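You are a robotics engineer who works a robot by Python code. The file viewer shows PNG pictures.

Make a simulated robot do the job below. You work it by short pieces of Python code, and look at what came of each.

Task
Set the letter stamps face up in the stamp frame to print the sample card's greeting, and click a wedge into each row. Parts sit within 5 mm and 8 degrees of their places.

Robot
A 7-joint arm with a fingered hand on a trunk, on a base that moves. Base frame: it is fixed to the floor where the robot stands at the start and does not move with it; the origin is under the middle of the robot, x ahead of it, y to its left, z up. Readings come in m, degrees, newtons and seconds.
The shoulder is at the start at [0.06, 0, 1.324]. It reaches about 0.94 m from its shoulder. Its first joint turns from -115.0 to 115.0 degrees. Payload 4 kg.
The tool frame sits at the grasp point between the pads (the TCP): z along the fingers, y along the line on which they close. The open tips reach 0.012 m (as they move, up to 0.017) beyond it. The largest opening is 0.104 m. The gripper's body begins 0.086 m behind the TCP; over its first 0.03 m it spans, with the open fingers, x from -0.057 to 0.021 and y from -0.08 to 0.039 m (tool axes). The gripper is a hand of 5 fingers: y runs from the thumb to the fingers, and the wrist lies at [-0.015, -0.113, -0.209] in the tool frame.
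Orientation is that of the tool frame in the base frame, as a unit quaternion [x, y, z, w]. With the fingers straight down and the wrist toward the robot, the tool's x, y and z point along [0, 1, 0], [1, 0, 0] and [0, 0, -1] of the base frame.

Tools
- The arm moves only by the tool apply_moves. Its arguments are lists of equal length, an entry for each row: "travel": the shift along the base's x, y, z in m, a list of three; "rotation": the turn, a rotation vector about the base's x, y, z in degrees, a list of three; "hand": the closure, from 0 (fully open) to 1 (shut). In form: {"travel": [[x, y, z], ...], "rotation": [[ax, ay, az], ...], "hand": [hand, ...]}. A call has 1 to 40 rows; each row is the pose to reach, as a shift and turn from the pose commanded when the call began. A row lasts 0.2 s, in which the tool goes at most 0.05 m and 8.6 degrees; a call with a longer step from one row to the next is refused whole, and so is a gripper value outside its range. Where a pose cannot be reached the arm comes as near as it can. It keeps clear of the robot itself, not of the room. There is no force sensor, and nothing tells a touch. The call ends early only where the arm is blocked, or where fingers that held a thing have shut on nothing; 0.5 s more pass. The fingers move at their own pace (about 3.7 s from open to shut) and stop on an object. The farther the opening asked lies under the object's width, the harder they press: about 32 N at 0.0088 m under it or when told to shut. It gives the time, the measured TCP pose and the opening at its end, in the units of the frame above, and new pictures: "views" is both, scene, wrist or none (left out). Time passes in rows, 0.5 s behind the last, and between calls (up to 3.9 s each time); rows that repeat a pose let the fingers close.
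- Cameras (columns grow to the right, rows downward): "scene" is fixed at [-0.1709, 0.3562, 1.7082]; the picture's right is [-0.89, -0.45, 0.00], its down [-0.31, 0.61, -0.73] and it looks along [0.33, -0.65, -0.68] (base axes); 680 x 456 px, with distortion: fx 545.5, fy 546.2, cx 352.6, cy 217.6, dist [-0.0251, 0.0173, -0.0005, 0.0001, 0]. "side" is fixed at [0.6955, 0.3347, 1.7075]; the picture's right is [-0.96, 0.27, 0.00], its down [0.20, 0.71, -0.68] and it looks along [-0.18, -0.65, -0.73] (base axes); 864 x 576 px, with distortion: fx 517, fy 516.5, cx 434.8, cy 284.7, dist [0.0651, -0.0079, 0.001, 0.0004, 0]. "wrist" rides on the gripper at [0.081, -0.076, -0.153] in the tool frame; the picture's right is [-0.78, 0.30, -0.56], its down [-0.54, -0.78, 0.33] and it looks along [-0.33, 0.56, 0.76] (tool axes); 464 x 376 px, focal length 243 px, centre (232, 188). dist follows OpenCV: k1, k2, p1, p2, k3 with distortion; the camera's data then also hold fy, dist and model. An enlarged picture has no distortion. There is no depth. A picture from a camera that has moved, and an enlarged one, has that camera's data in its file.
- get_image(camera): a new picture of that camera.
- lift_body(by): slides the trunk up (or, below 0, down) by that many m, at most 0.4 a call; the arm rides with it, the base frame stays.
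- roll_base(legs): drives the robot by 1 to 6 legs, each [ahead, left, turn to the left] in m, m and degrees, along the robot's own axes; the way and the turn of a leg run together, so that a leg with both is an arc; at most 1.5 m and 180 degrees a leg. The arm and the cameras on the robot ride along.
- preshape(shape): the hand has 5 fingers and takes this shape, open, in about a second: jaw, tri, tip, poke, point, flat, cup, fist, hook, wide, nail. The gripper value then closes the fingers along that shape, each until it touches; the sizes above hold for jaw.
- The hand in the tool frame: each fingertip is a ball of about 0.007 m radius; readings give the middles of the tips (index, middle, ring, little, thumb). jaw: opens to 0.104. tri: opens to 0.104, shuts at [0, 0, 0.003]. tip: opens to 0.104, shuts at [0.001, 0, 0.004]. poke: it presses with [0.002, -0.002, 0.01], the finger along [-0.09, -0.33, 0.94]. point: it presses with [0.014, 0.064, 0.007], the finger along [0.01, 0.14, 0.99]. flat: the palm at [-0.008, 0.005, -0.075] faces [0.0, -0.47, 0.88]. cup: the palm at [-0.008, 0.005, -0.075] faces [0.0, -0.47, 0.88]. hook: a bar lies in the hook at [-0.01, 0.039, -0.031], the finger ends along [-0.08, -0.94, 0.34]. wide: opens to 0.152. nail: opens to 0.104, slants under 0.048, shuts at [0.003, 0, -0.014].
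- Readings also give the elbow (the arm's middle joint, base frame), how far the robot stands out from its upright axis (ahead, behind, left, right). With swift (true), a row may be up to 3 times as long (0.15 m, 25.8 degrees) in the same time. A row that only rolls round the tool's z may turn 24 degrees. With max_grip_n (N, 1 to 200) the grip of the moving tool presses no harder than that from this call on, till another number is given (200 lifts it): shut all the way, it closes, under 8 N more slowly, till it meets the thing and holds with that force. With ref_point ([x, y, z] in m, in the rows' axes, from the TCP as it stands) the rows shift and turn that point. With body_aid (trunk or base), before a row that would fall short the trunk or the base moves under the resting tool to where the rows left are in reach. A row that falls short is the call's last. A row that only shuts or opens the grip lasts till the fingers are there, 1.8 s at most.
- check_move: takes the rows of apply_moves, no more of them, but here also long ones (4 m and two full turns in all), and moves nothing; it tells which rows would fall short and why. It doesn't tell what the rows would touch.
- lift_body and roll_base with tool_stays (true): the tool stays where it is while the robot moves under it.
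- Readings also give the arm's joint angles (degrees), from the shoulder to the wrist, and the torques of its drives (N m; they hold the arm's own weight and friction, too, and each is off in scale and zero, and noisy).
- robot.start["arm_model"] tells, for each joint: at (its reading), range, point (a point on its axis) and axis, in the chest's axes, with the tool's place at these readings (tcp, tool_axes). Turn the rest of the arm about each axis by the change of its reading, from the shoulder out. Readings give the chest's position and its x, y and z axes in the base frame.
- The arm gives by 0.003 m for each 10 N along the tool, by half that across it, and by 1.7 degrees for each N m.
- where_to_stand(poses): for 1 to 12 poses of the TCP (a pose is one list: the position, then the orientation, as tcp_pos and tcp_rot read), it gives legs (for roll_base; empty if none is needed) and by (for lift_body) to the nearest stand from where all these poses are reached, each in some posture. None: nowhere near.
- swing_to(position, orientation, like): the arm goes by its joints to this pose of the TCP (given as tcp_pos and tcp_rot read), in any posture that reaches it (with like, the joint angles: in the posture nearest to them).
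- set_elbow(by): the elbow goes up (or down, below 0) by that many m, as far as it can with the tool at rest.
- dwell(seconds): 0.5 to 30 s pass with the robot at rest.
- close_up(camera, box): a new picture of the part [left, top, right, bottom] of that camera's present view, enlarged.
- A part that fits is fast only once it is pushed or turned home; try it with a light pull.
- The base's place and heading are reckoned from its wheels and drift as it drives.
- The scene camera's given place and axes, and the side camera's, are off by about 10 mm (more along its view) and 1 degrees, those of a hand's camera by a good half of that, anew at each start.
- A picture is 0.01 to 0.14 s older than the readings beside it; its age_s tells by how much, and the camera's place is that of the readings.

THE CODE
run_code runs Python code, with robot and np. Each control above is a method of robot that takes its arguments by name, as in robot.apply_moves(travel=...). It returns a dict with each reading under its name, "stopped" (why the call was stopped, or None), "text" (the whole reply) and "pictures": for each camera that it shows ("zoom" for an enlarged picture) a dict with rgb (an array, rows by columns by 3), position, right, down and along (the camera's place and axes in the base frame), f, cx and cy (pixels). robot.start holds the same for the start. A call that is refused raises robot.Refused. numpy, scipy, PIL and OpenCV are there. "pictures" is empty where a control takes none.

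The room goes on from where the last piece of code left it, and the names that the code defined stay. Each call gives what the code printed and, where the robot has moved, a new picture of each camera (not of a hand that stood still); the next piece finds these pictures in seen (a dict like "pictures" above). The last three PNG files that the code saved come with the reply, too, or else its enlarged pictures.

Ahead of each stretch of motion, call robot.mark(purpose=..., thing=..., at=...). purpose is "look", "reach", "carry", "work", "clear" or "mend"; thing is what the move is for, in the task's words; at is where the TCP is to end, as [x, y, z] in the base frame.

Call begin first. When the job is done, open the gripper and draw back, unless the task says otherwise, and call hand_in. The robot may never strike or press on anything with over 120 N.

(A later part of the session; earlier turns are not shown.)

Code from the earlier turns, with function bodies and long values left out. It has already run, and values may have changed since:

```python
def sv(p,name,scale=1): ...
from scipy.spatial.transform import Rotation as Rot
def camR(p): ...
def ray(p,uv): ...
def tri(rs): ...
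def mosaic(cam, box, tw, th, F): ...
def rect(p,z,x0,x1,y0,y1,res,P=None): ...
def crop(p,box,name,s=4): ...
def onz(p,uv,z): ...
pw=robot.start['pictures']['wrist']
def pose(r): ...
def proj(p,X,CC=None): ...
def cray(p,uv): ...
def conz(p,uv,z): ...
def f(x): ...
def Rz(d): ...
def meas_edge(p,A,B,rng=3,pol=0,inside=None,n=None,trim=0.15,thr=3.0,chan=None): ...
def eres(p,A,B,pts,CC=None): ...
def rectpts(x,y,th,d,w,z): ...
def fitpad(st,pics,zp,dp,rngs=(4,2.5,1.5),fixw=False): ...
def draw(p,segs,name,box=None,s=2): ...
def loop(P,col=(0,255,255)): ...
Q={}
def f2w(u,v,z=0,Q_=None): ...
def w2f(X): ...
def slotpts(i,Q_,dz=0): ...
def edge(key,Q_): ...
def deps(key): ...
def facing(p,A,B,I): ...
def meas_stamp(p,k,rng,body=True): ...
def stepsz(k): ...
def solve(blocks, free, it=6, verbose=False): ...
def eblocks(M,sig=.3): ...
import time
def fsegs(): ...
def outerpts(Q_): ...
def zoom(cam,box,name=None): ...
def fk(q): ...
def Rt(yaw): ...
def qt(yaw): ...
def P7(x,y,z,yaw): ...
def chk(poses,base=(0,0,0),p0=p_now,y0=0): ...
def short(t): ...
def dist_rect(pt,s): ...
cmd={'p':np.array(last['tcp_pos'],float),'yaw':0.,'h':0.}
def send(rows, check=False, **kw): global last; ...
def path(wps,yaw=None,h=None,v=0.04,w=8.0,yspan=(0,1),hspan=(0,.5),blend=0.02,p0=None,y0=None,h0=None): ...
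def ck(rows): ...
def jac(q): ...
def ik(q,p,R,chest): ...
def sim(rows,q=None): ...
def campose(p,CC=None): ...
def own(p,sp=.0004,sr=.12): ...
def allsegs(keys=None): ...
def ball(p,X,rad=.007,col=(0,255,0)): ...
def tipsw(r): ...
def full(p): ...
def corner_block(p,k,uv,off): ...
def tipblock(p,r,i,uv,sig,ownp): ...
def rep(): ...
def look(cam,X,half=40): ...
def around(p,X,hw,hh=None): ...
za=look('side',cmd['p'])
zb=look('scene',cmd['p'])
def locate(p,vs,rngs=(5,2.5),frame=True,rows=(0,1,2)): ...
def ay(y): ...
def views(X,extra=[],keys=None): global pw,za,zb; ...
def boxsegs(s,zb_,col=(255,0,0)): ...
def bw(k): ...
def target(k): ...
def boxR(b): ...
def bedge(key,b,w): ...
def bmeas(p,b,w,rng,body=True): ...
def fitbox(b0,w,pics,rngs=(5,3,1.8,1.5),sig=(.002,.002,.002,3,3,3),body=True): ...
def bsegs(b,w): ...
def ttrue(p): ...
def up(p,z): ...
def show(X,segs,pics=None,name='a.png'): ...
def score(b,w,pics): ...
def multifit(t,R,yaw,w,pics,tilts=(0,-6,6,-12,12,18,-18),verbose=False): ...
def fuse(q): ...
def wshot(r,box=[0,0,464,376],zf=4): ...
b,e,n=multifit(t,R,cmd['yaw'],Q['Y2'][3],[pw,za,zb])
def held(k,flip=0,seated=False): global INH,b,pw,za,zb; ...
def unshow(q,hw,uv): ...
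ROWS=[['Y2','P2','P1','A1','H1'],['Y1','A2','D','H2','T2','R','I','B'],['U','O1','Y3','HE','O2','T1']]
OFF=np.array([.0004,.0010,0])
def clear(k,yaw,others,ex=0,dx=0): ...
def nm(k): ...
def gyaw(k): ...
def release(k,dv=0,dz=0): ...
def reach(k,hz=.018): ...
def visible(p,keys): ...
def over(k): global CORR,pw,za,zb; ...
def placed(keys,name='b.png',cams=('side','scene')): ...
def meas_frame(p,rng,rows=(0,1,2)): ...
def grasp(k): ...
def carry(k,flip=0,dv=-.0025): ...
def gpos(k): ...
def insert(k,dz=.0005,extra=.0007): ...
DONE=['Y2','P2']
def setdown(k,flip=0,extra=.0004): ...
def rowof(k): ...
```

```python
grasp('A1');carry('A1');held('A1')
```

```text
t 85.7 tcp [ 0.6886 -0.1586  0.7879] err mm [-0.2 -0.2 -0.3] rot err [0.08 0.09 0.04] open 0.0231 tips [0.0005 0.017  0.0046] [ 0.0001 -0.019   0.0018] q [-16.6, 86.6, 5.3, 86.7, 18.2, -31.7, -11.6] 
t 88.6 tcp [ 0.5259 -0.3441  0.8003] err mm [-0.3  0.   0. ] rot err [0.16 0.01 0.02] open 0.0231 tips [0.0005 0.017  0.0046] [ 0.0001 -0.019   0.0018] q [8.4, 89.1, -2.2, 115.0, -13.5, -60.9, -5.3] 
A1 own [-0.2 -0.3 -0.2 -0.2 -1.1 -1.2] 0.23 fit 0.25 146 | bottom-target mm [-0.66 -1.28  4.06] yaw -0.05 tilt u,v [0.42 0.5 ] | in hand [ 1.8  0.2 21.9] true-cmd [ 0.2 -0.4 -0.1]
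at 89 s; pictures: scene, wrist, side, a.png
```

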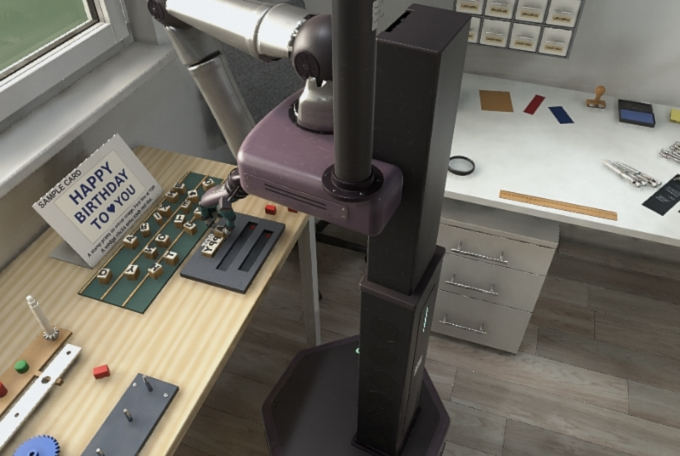

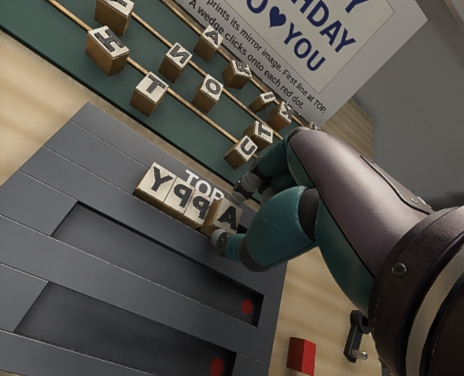

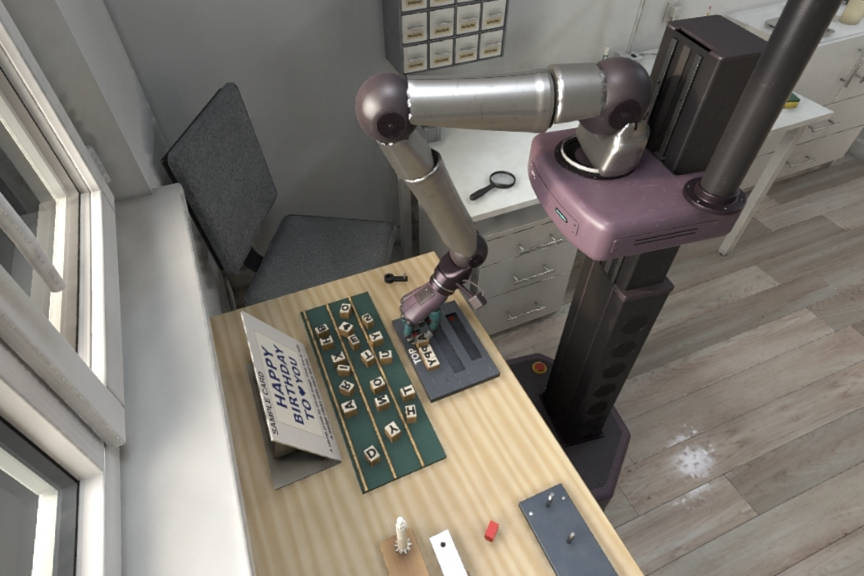

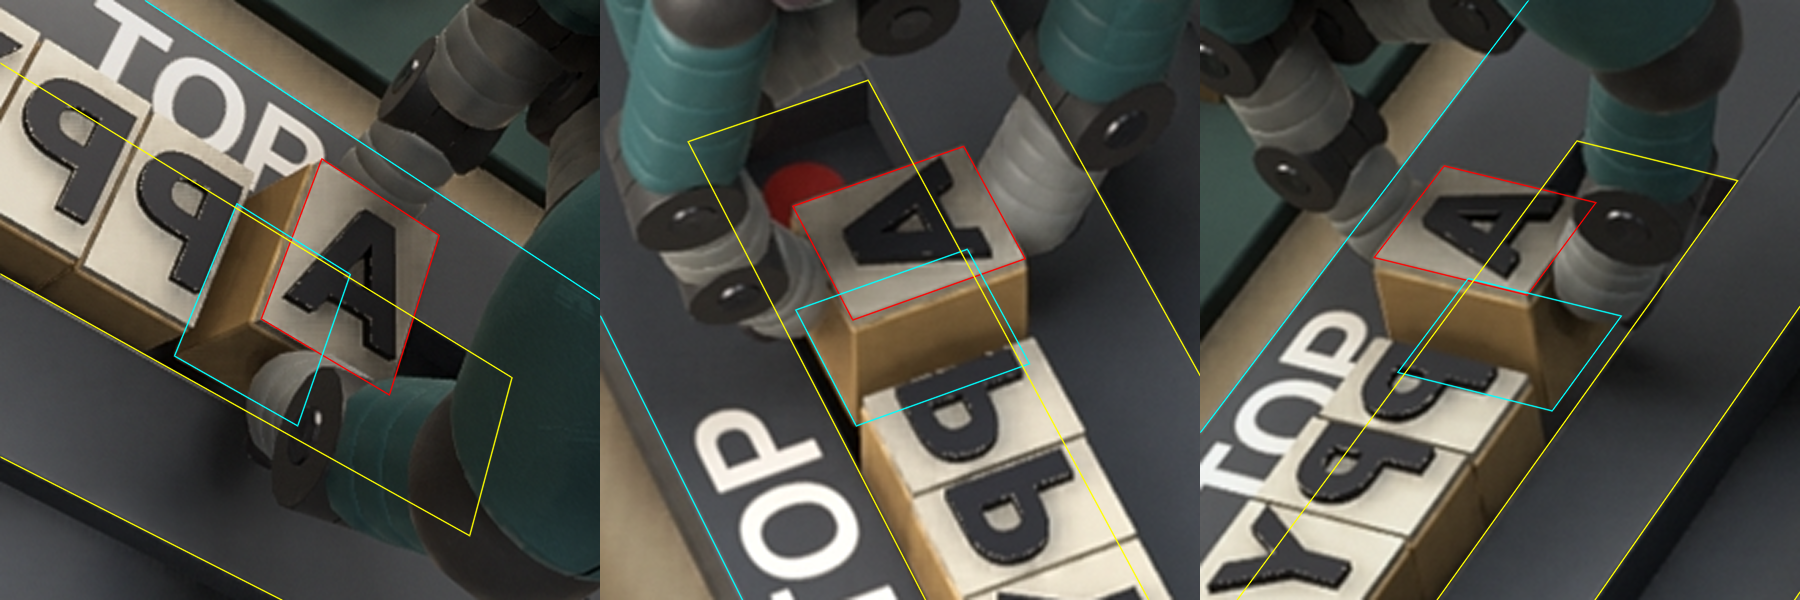

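```python
HOLD=np.array([.0006,.0007,.0228])
setdown('A1');reach('H1');over('H1');placed(rowof('A1'))
```

```text
t 90.0 tcp [ 0.5274 -0.3434  0.788 ] err mm [ 0.9 -1.   0.6] rot err [ 0.15  0.17 -0.03] open 0.0231 tips [0.0005 0.017  0.0046] [ 0.0001 -0.019   0.0018] q [8.4, 91.1, -2.1, 113.0, -13.3, -60.8, -5.3] 
A1 own [-0.  -0.5  0.7  0.6 -1.5 -1.3] 0.26 fit 0.18 101 | bottom-target mm [-0.27 -0.47 -8.12] yaw 0.02 tilt u,v [0.45 0.51] | in hand [ 1.9  0.3 21.9] true-cmd [ 0.2 -1.4  0.6]
t 91.5 tcp [ 0.5274 -0.3433  0.7879] err mm [ 0.9 -0.9  0.5] rot err [ 0.15  0.17 -0.03] open 0.0341 tips [-0.0002  0.0241  0.0044] [-0.0005 -0.0239  0.0035] q [8.4, 91.1, -2.0, 113.0, -13.3, -60.8, -5.3] 
t 94.2 tcp [ 0.7289 -0.4034  0.8065] err mm [-0.7 -0.4  0.1] rot err [-0.02  0.32  0.18] open 0.0343 tips [-0.0002  0.0241  0.0044] [-0.0005 -0.0239  0.0035] q [14.8, 84.1, 1.4, 84.7, -27.3, -26.0, 6.6] 
H1 sees ['R', 'I', 'K', 'T1', 'E', 'HE', 'O2'] e 0.43 own [-0.4 -1.  -0.2 -0.9 -5.7 -0.1] true-cmd [-1.4 -0.3 -0.2]
  Y2 off mm [0.4 0.4 0. ] yaw 0.1 tilt [0.5 0. ] 0.15 64
  P2 off mm [0.3 1.1 0. ] yaw 0.4 tilt [1.4 0.1] 0.12 55
  P1 off mm [-0.2  0.9 -0.1] yaw 0.3 tilt [0.1 0.1] 0.12 54
  A1 off mm [-0.1 -1.1 -0. ] yaw -0.1 tilt [-0.  0.] 0.08 67
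at 94 s; pictures: scene, wrist, side, c.png, a.png, b.png
```

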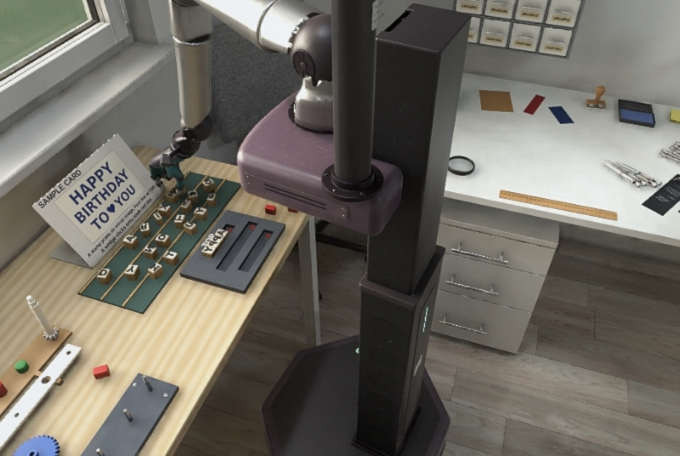

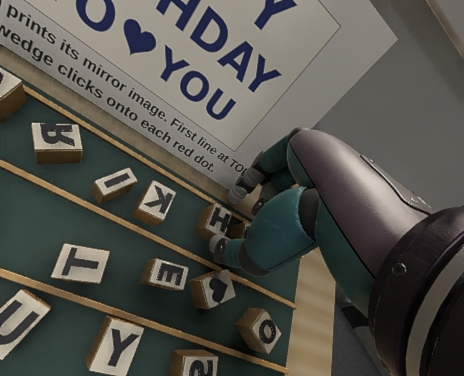

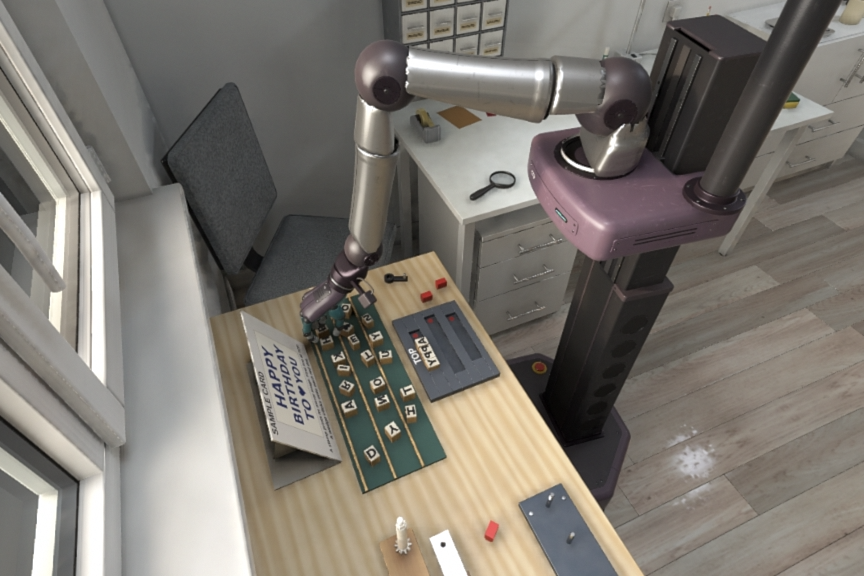

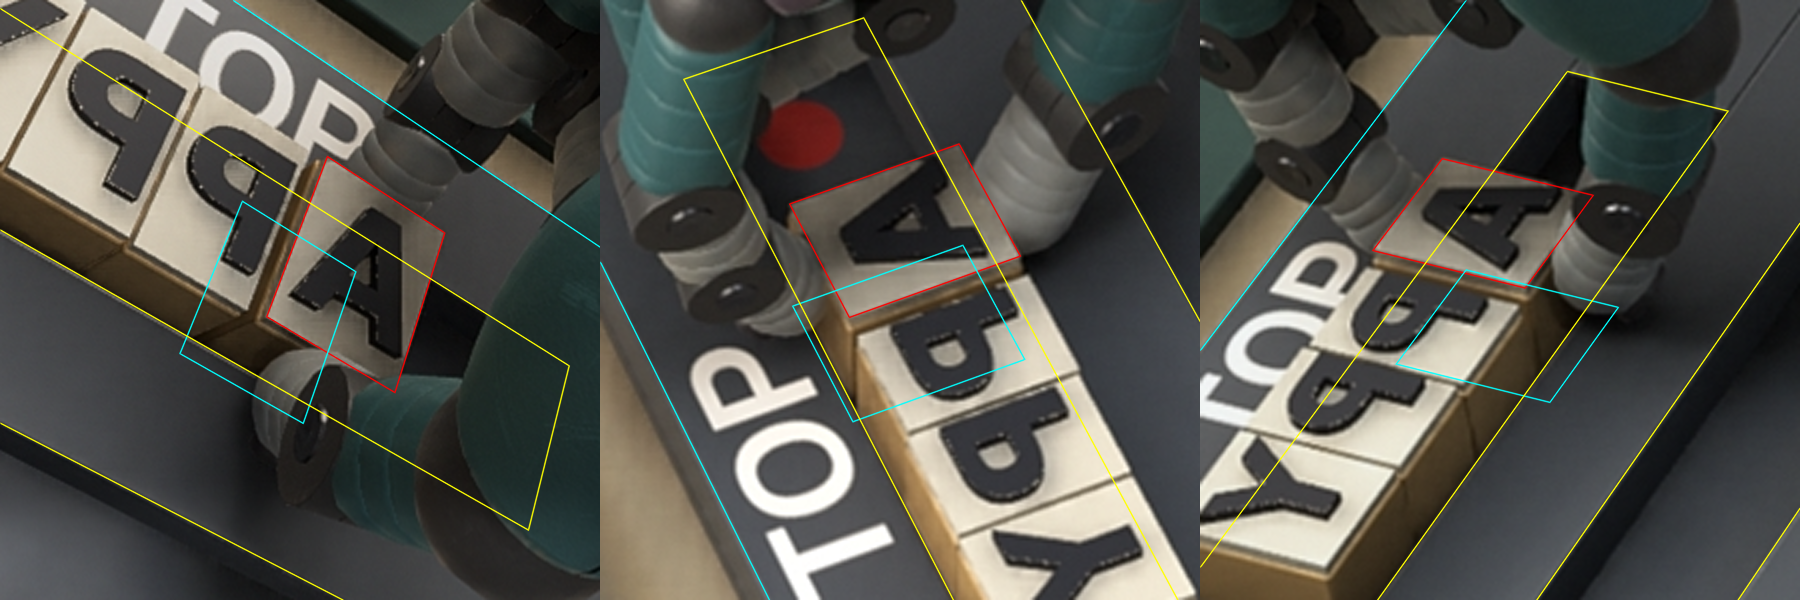

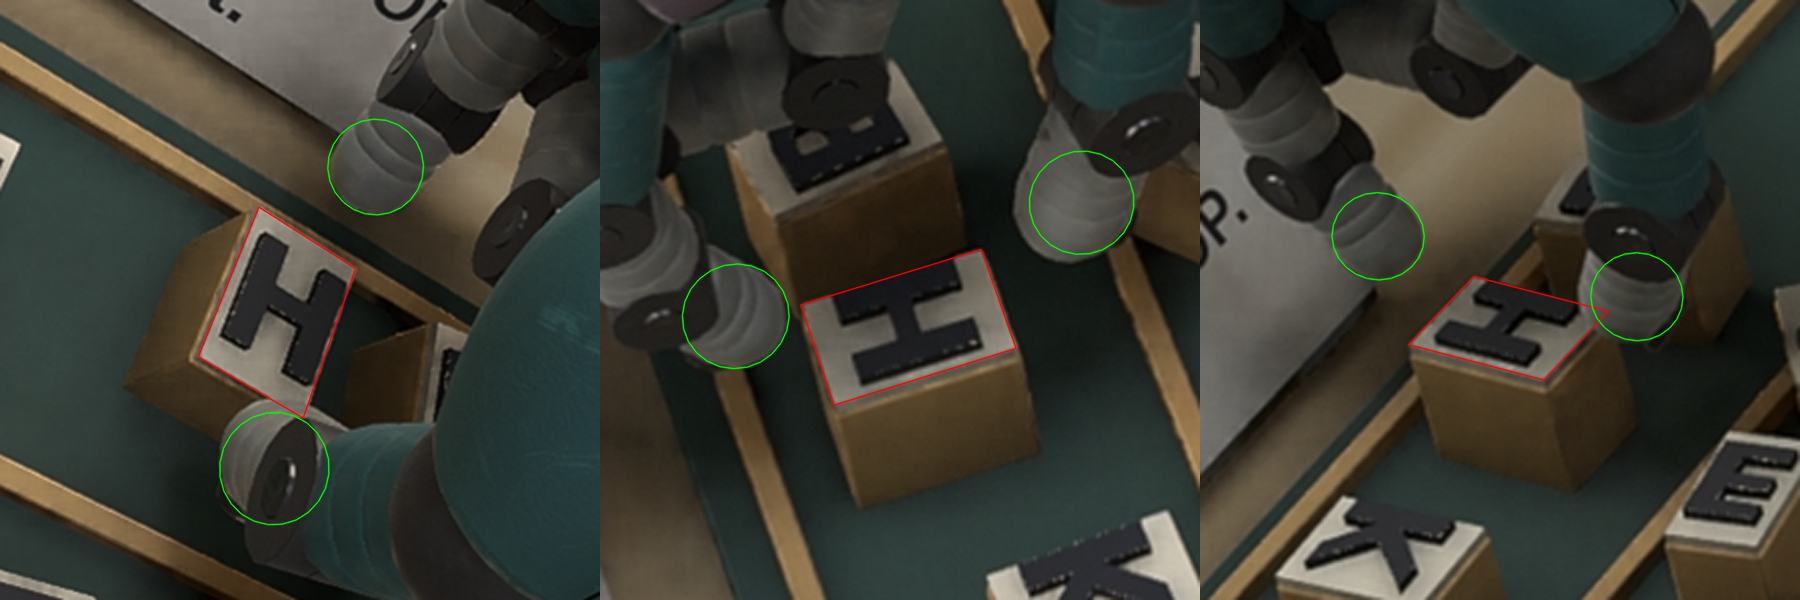

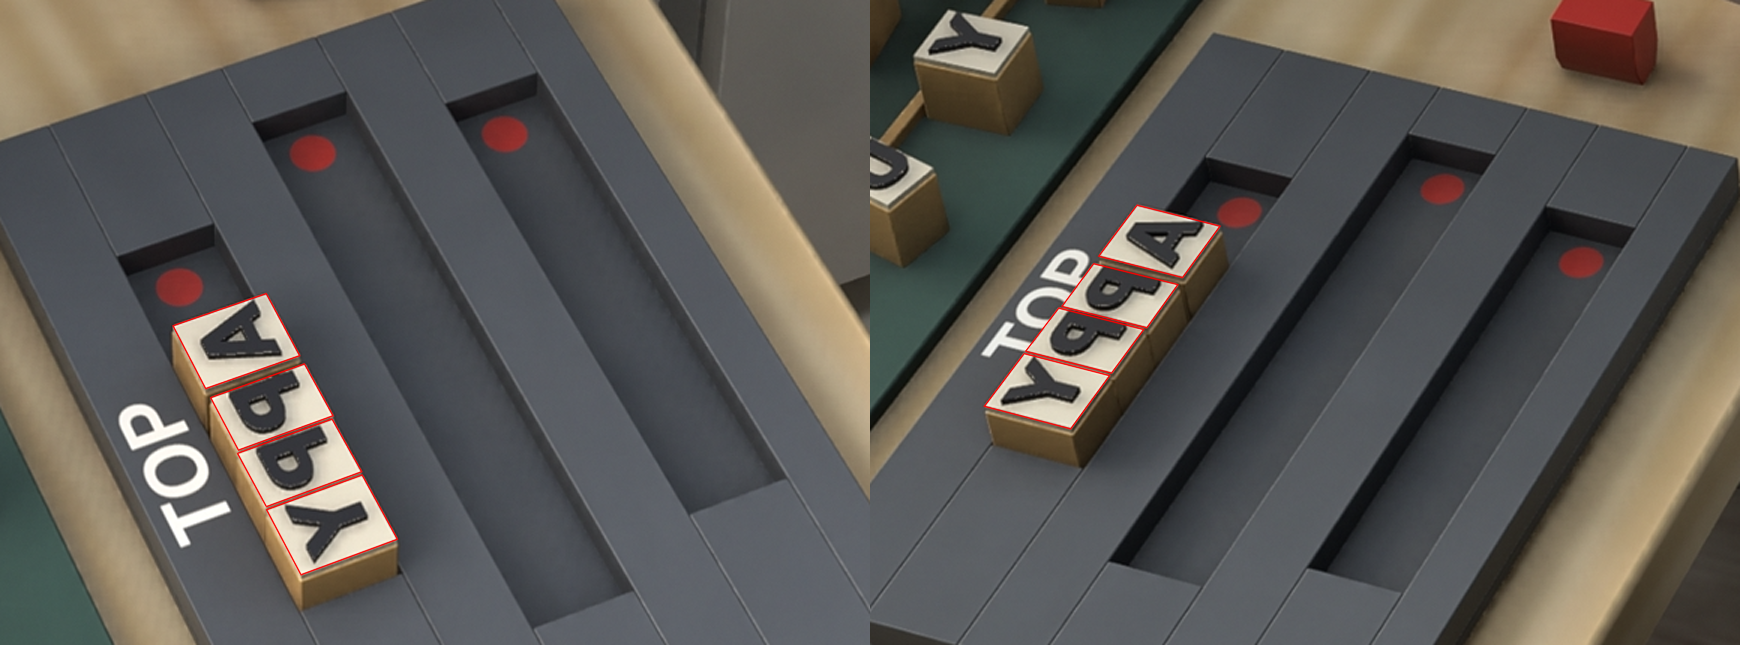

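```python
grasp('H1');carry('H1');held('H1')
```

```text
t 96.7 tcp [ 0.7306 -0.4032  0.7897] err mm [-0.4 -0.5  1.1] rot err [-0.02  0.32  0.18] open 0.0251 tips [0.001  0.0176 0.0034] [-0.0005 -0.0194  0.0018] q [14.6, 86.9, 1.3, 81.9, -27.1, -26.0, 6.5] 
t 99.4 tcp [ 0.5291 -0.3681  0.8016] err mm [-0.7 -2.1  1.5] rot err [-0.09  0.08 -0.31] open 0.025 tips [0.001  0.0176 0.0034] [-0.0005 -0.0194  0.0018] q [12.3, 88.5, -3.5, 114.2, -17.2, -59.6, -5.5] 
H1 own [ 0.4  0.1  0.3 -1.2 -0.2 -0.2] 0.23 fit 0.28 108 | bottom-target mm [-0.91 -6.31  4.09] yaw -0.16 tilt u,v [-2.97  0.97] | in hand [-0.2  0.8 22.8] true-cmd [-0.7 -2.   1.1]
at 99 s; pictures: scene, wrist, side, a.png
```

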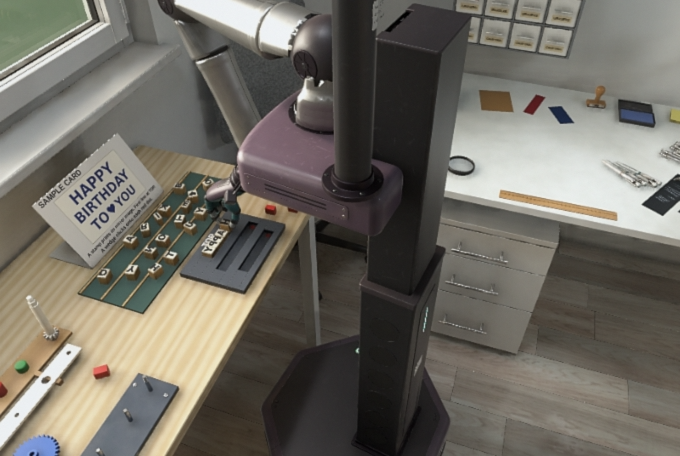

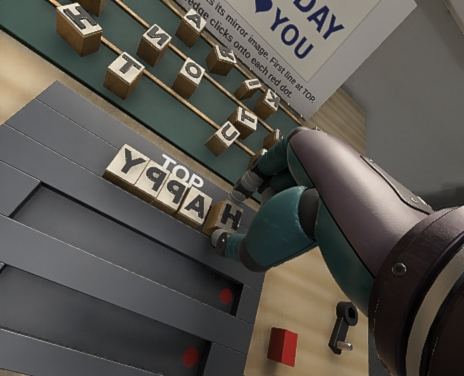

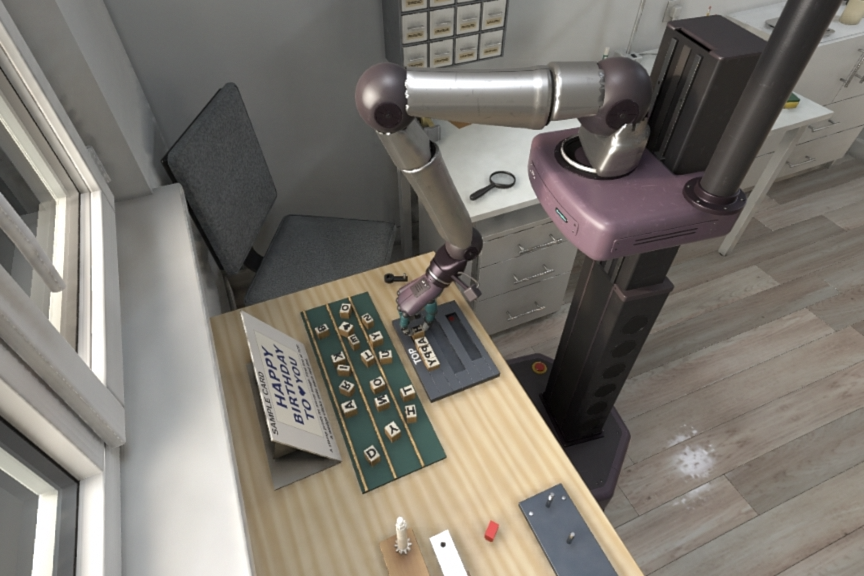

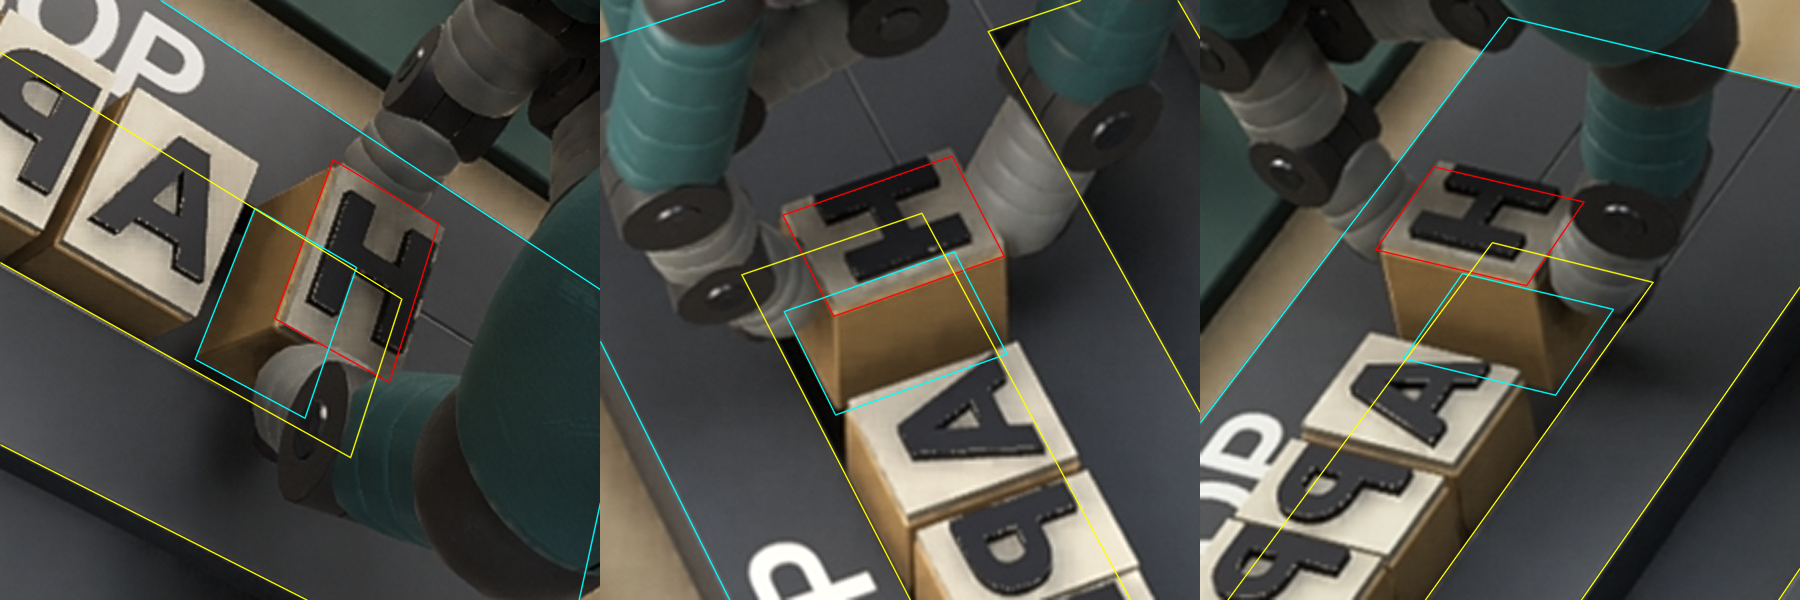

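```python
def multifit(t,R,yaw,w,pics,verbose=False):
    c=[]
    for dx in (-.0015,0,.0015):
        for dz in (-.0012,0,.0012):
            X=t+R@(HOLD+[dx,0,dz])
            b,e,n=fitbox([*X,yaw,0,0],w,pics,rngs=(3,2),sig=(.003,.003,.003,3,.15,.3))
            b,e,n=fitbox(b,w,pics,rngs=(2,1.5),sig=(.003,.003,.003,5,4,4));c.append((score(b,w,pics),b,e,n))
    for a in (0,-6,6,-12,12):
        rv=R[:,1]*a; piv=t+R@np.array([.0007,.0008,.004]); X=piv+Rot.from_rotvec(rv,degrees=True).apply(R@np.array([0,0,HOLD[2]-.004]))
        b,e,n=fitbox([*X,yaw,rv[0],rv[1]],w,pics,sig=(.003,.003,.003,5,6,6));c.append((score(b,w,pics),b,e,n))
    c.sort(key=lambda x:-x[0])
    if verbose:
        for sc,b,e,n in c: print(round(sc),np.round(w2f(b[:3])*1000,2),np.round(b[3:],1),round(e,2),n)
    return c[0][1:]
t,R=ttrue(pw);t0=time.time()
b,e,n=multifit(t,R,cmd['yaw'],Q['H1'][3],[pw,za,zb],True);print(time.time()-t0,target('H1'))
INH=(R.T@(b[:3]-t),b[3]-cmd['yaw'],b[4:].copy())
show(b[:3]+[0,0,.01],bsegs(b,Q['H1'][3]))
```

```text
70 [ 48.05 -37.24   4.71] [8.7 1.  0.6] 0.27 116
70 [ 48.05 -37.24   4.71] [8.7 1.  0.6] 0.27 116
70 [ 48.05 -37.24   4.71] [8.7 1.  0.6] 0.28 116
70 [ 48.05 -37.24   4.71] [8.7 1.  0.6] 0.27 116
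70 [ 48.06 -37.24   4.7 ] [8.7 1.  0.6] 0.27 117
70 [ 48.06 -37.24   4.71] [8.7 1.1 0.6] 0.28 116
66 [ 48.23 -37.68   4.12] [ 8.1 -3.   0.5] 0.23 102
66 [ 48.21 -37.7    4.12] [ 8.  -3.   0.5] 0.26 103
66 [ 48.2  -37.74   4.1 ] [ 8.  -3.1  0.5] 0.28 108
66 [ 48.2  -37.74   4.08] [ 8.  -3.1  0.5] 0.24 108
66 [ 48.2  -37.74   4.09] [ 8.  -3.1  0.5] 0.28 108
65 [ 48.2  -37.74   4.09] [ 8.  -3.1  0.5] 0.27 108
60 [ 48.19 -37.88   4.16] [ 7.6 -3.4  0.4] 0.36 107
60 [ 48.25 -37.52   4.12] [ 8.  -2.7  0.4] 0.22 92
2.954636812210083 (np.float64(0.04910663099636142), np.float64(-0.031429629093082584))
at 99 s; pictures: a.png
```

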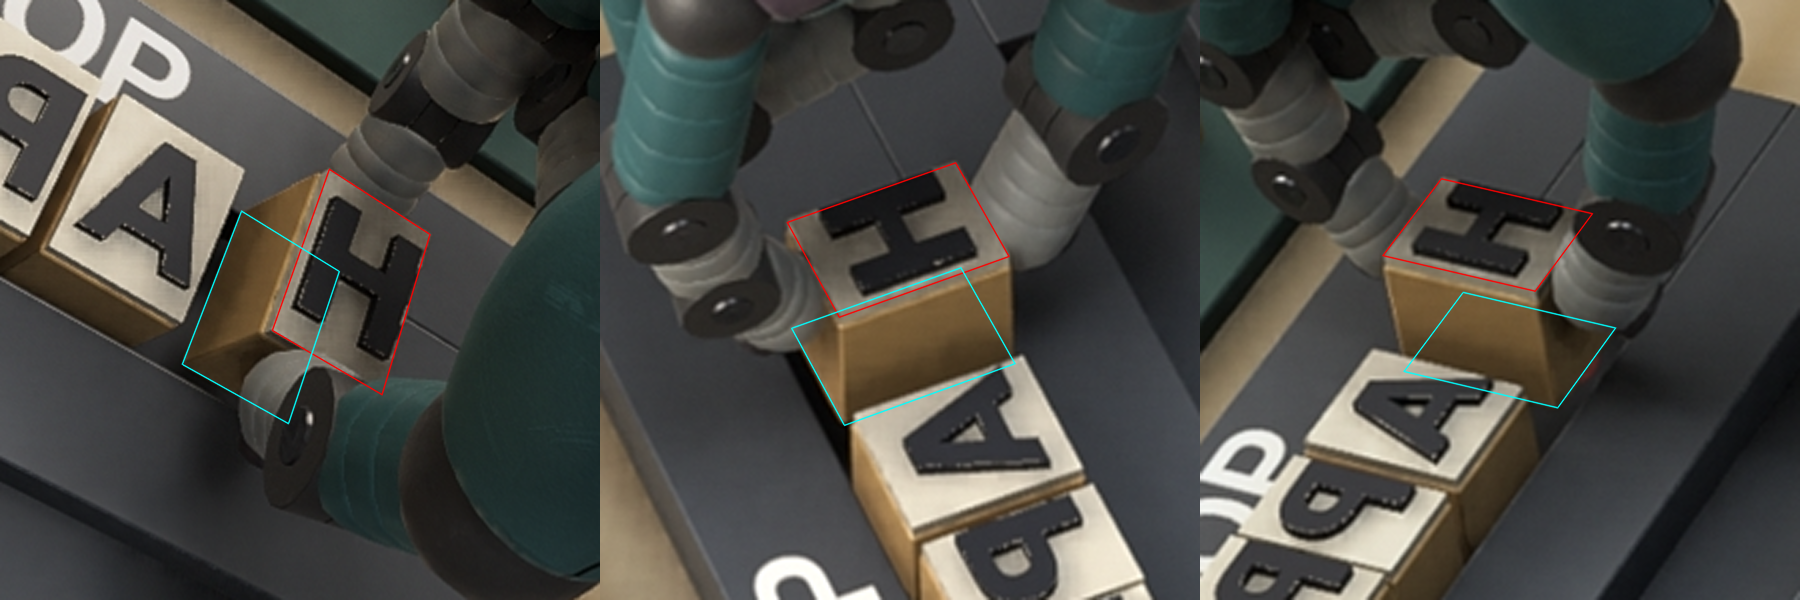

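```python
_score=score
def score(b,w,pics): return _score(b,w,pics)-3*min(np.hypot(b[4],b[5]),5)
setdown('H1',extra=.0009);reach('Y1');over('Y1');placed(rowof('H1'))
```

```text
t 100.9 tcp [ 0.5295 -0.3603  0.7875] err mm [-0.2 -1.1  1. ] rot err [-0.09  0.08  0.24] open 0.0242 tips [0.001  0.0176 0.0034] [ 0.0015 -0.0182  0.0031] q [11.5, 90.8, -2.7, 112.2, -15.7, -59.7, -6.0] 
H1 own [-0.6 -0.8  0.5 -1.7  0.4 -0.9] 0.23 fit 0.12 81 | bottom-target mm [ 0.02  1.25 -8.62] yaw -0.53 tilt u,v [-0.12  0.64] | in hand [ 0.2  0.5 21.8] true-cmd [-0.4 -1.5  0.9]
t 102.3 tcp [ 0.5297 -0.3596  0.7875] err mm [-0.  -0.4  1. ] rot err [-0.09  0.08  0.24] open 0.0322 tips [0.0009 0.0203 0.0026] [ 0.0007 -0.0231  0.0029] q [11.4, 90.8, -2.6, 112.1, -15.7, -59.7, -6.0] 
t 106.5 tcp [ 0.6373 -0.1531  0.8061] err mm [ 1.   0.8 -0.3] rot err [-0.2  -0.15  0.05] open 0.0311 tips [0.0005 0.0228 0.003 ] [-0.0002 -0.0239  0.0027] q [-16.3, 88.0, -10.2, 70.1, -112.4, -52.1, 26.9] 
Y1 sees ['N', 'H2', 'T2'] e 0.51 own [-0.6 -2.1  0.3  3.3 -0.4 -0.7] true-cmd [ 0.8 -1.2 -0.1]
  Y2 off mm [0.4 0.4 0. ] yaw 0.1 tilt [0.5 0.1] 0.16 64
  P2 off mm [0.4 1.1 0. ] yaw 0.5 tilt [1.4 0. ] 0.13 50
  P1 off mm [-0.2  0.9 -0. ] yaw 0.2 tilt [0.2 0.1] 0.08 49
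  A1 off mm [-0.2  1.2 -0. ] yaw -0.0 tilt [0.2 0.1] 0.05 67
  H1 off mm [0.4 0.8 0. ] yaw -0.1 tilt [-0.7 -0.2] 0.18 58
at 106 s; pictures: scene, wrist, side, c.png, a.png, b.png
```

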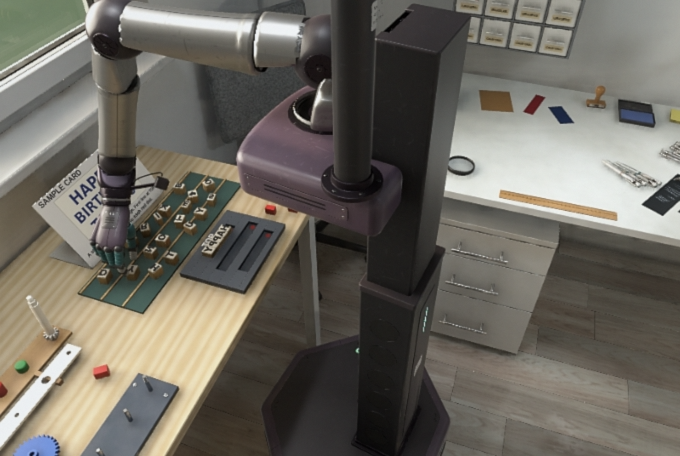

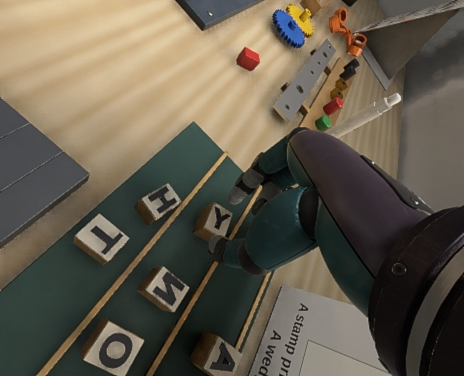

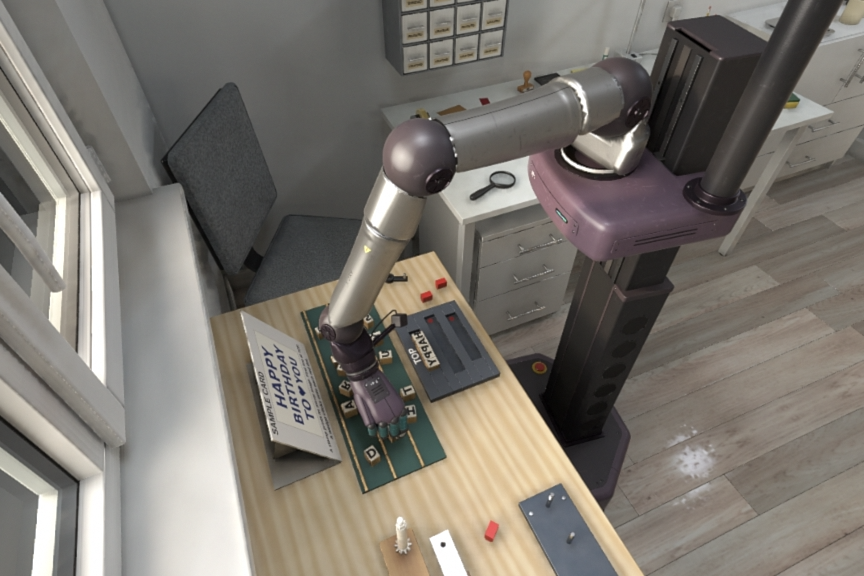

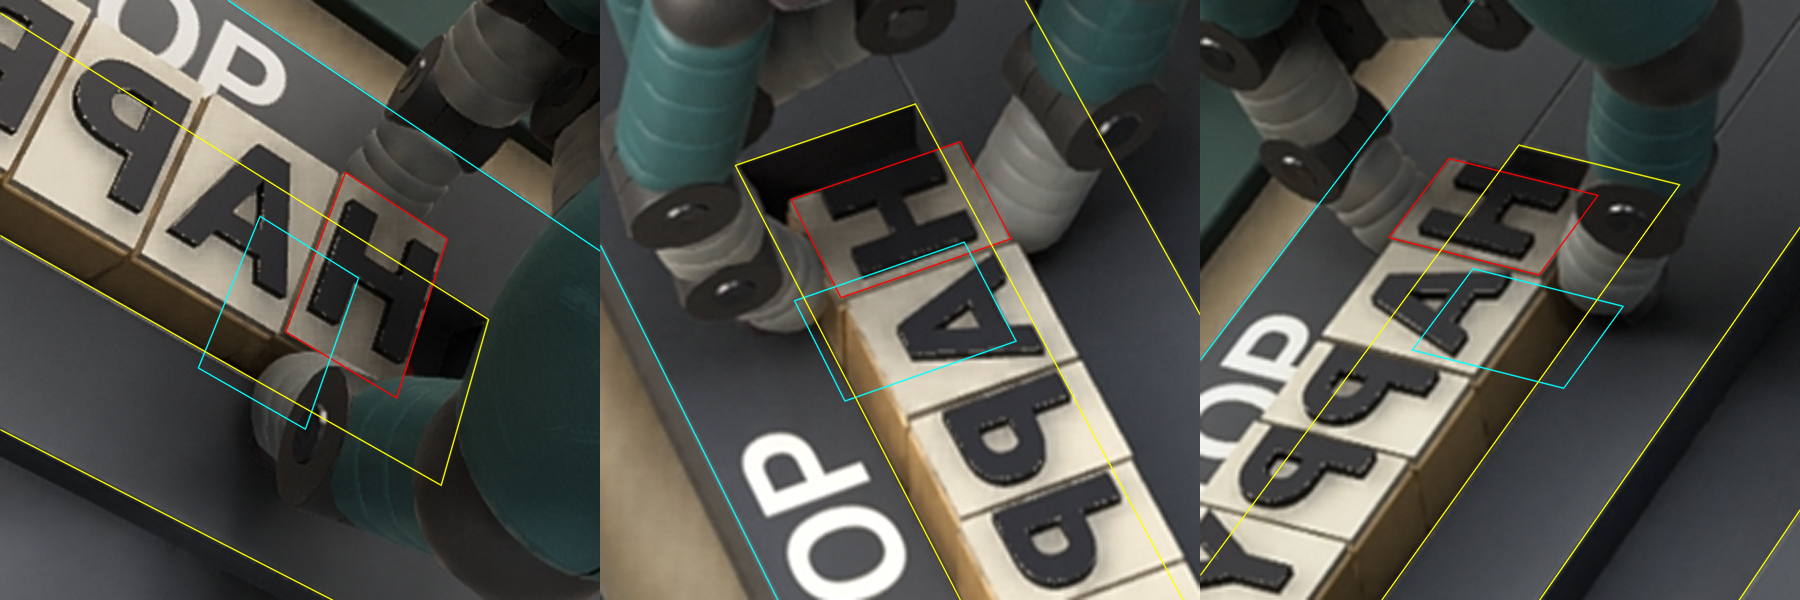

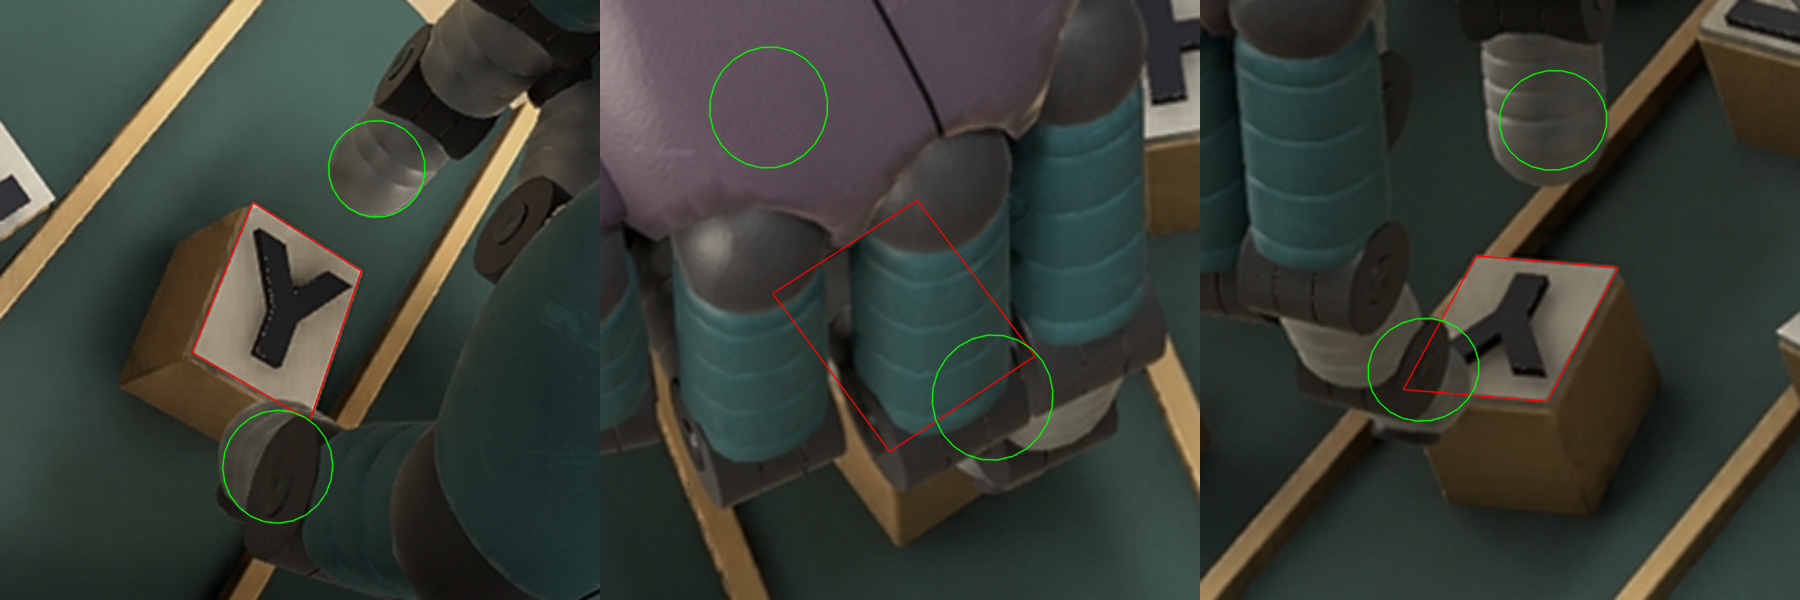

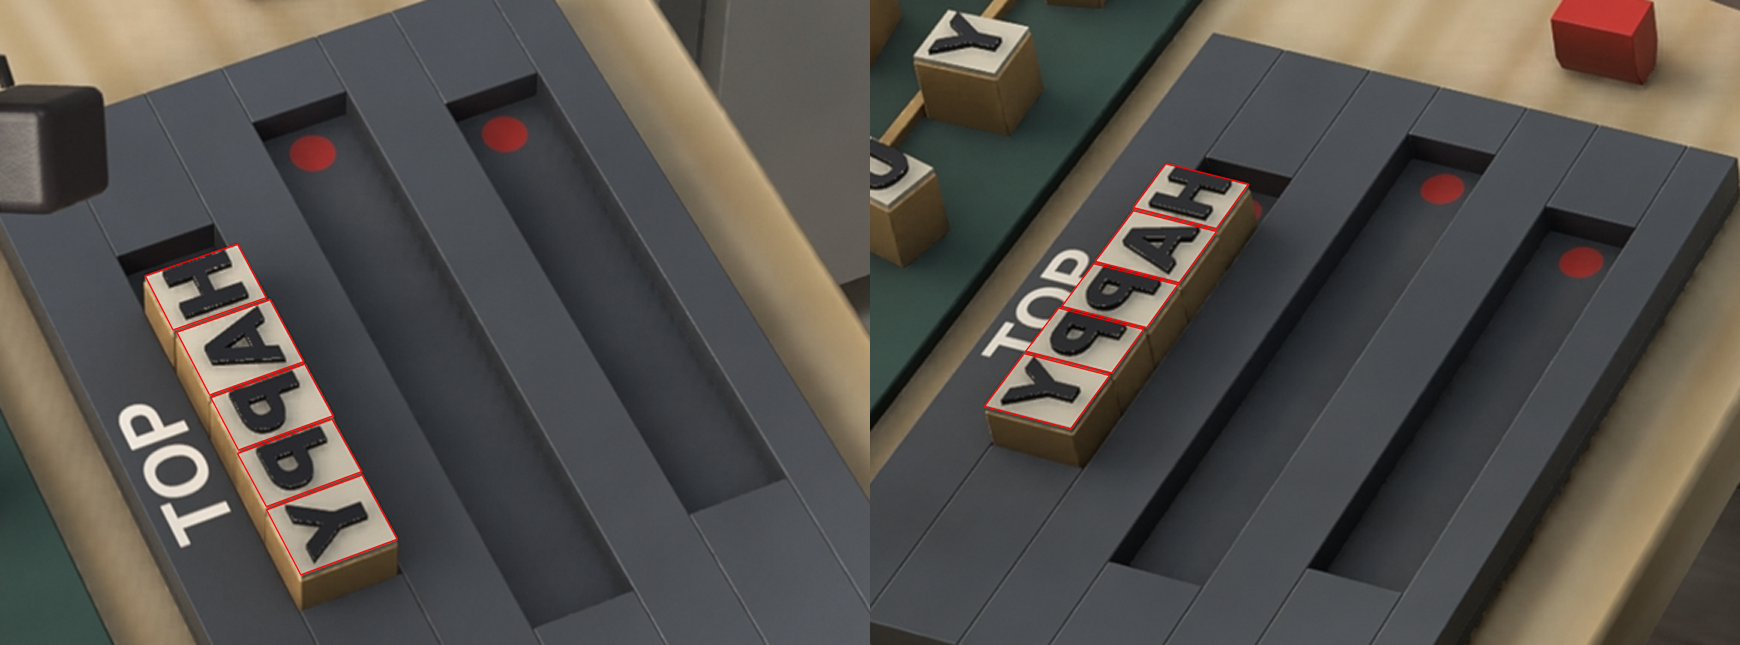

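```python
def gpos(k): return np.r_[Q[k][:2],Q['G'][3]+.0228]-Rt(gyaw(k))@OFF
HOLD=np.array([.0006,.0007,.0230])
def setdown(k,flip=0,extra=.0007):
    insert(k,dz=.0004,extra=extra);held(k,flip,seated=True)
    l=w2f(b[:3]); assert l[2]<-.0066 and np.abs(b[4:]).max()<4,'not seated'
    release(k,dz=-(l[2]+.0083) if l[2]>-.0073 else 0); DONE.append(k)
grasp('Y1');carry('Y1');held('Y1')
```

```text
t 108.7 tcp [ 0.6354 -0.1525  0.7889] err mm [-0.1  0.2 -0.1] rot err [-0.23 -0.04  0.03] open 0.0238 tips [-0.0004  0.0168  0.0034] [-0.0001 -0.0184  0.0032] q [-16.2, 90.6, -10.0, 67.7, -112.0, -51.8, 26.8] 
t 113.0 tcp [ 0.4666 -0.267   0.8011] err mm [ 0.7 -0.1  0.8] rot err [-0.01  0.16  0.1 ] open 0.023 tips [0.0001 0.0159 0.0024] [-0.0001 -0.0184  0.0032] q [-0.8, 95.1, 6.1, 120.8, 0.1, -72.4, -10.0] 
Y1 own [-0.2 -0.2  1.  -0.6  2.  -0. ] 0.44 fit 0.27 169 | bottom-target mm [-0.72 -3.35  4.33] yaw 0.33 tilt u,v [ 0.64 -0.08] | in hand [ 0.4  0.1 22.6] true-cmd [ 0.1 -0.6  0.9]
at 113 s; pictures: scene, wrist, side, a.png
```

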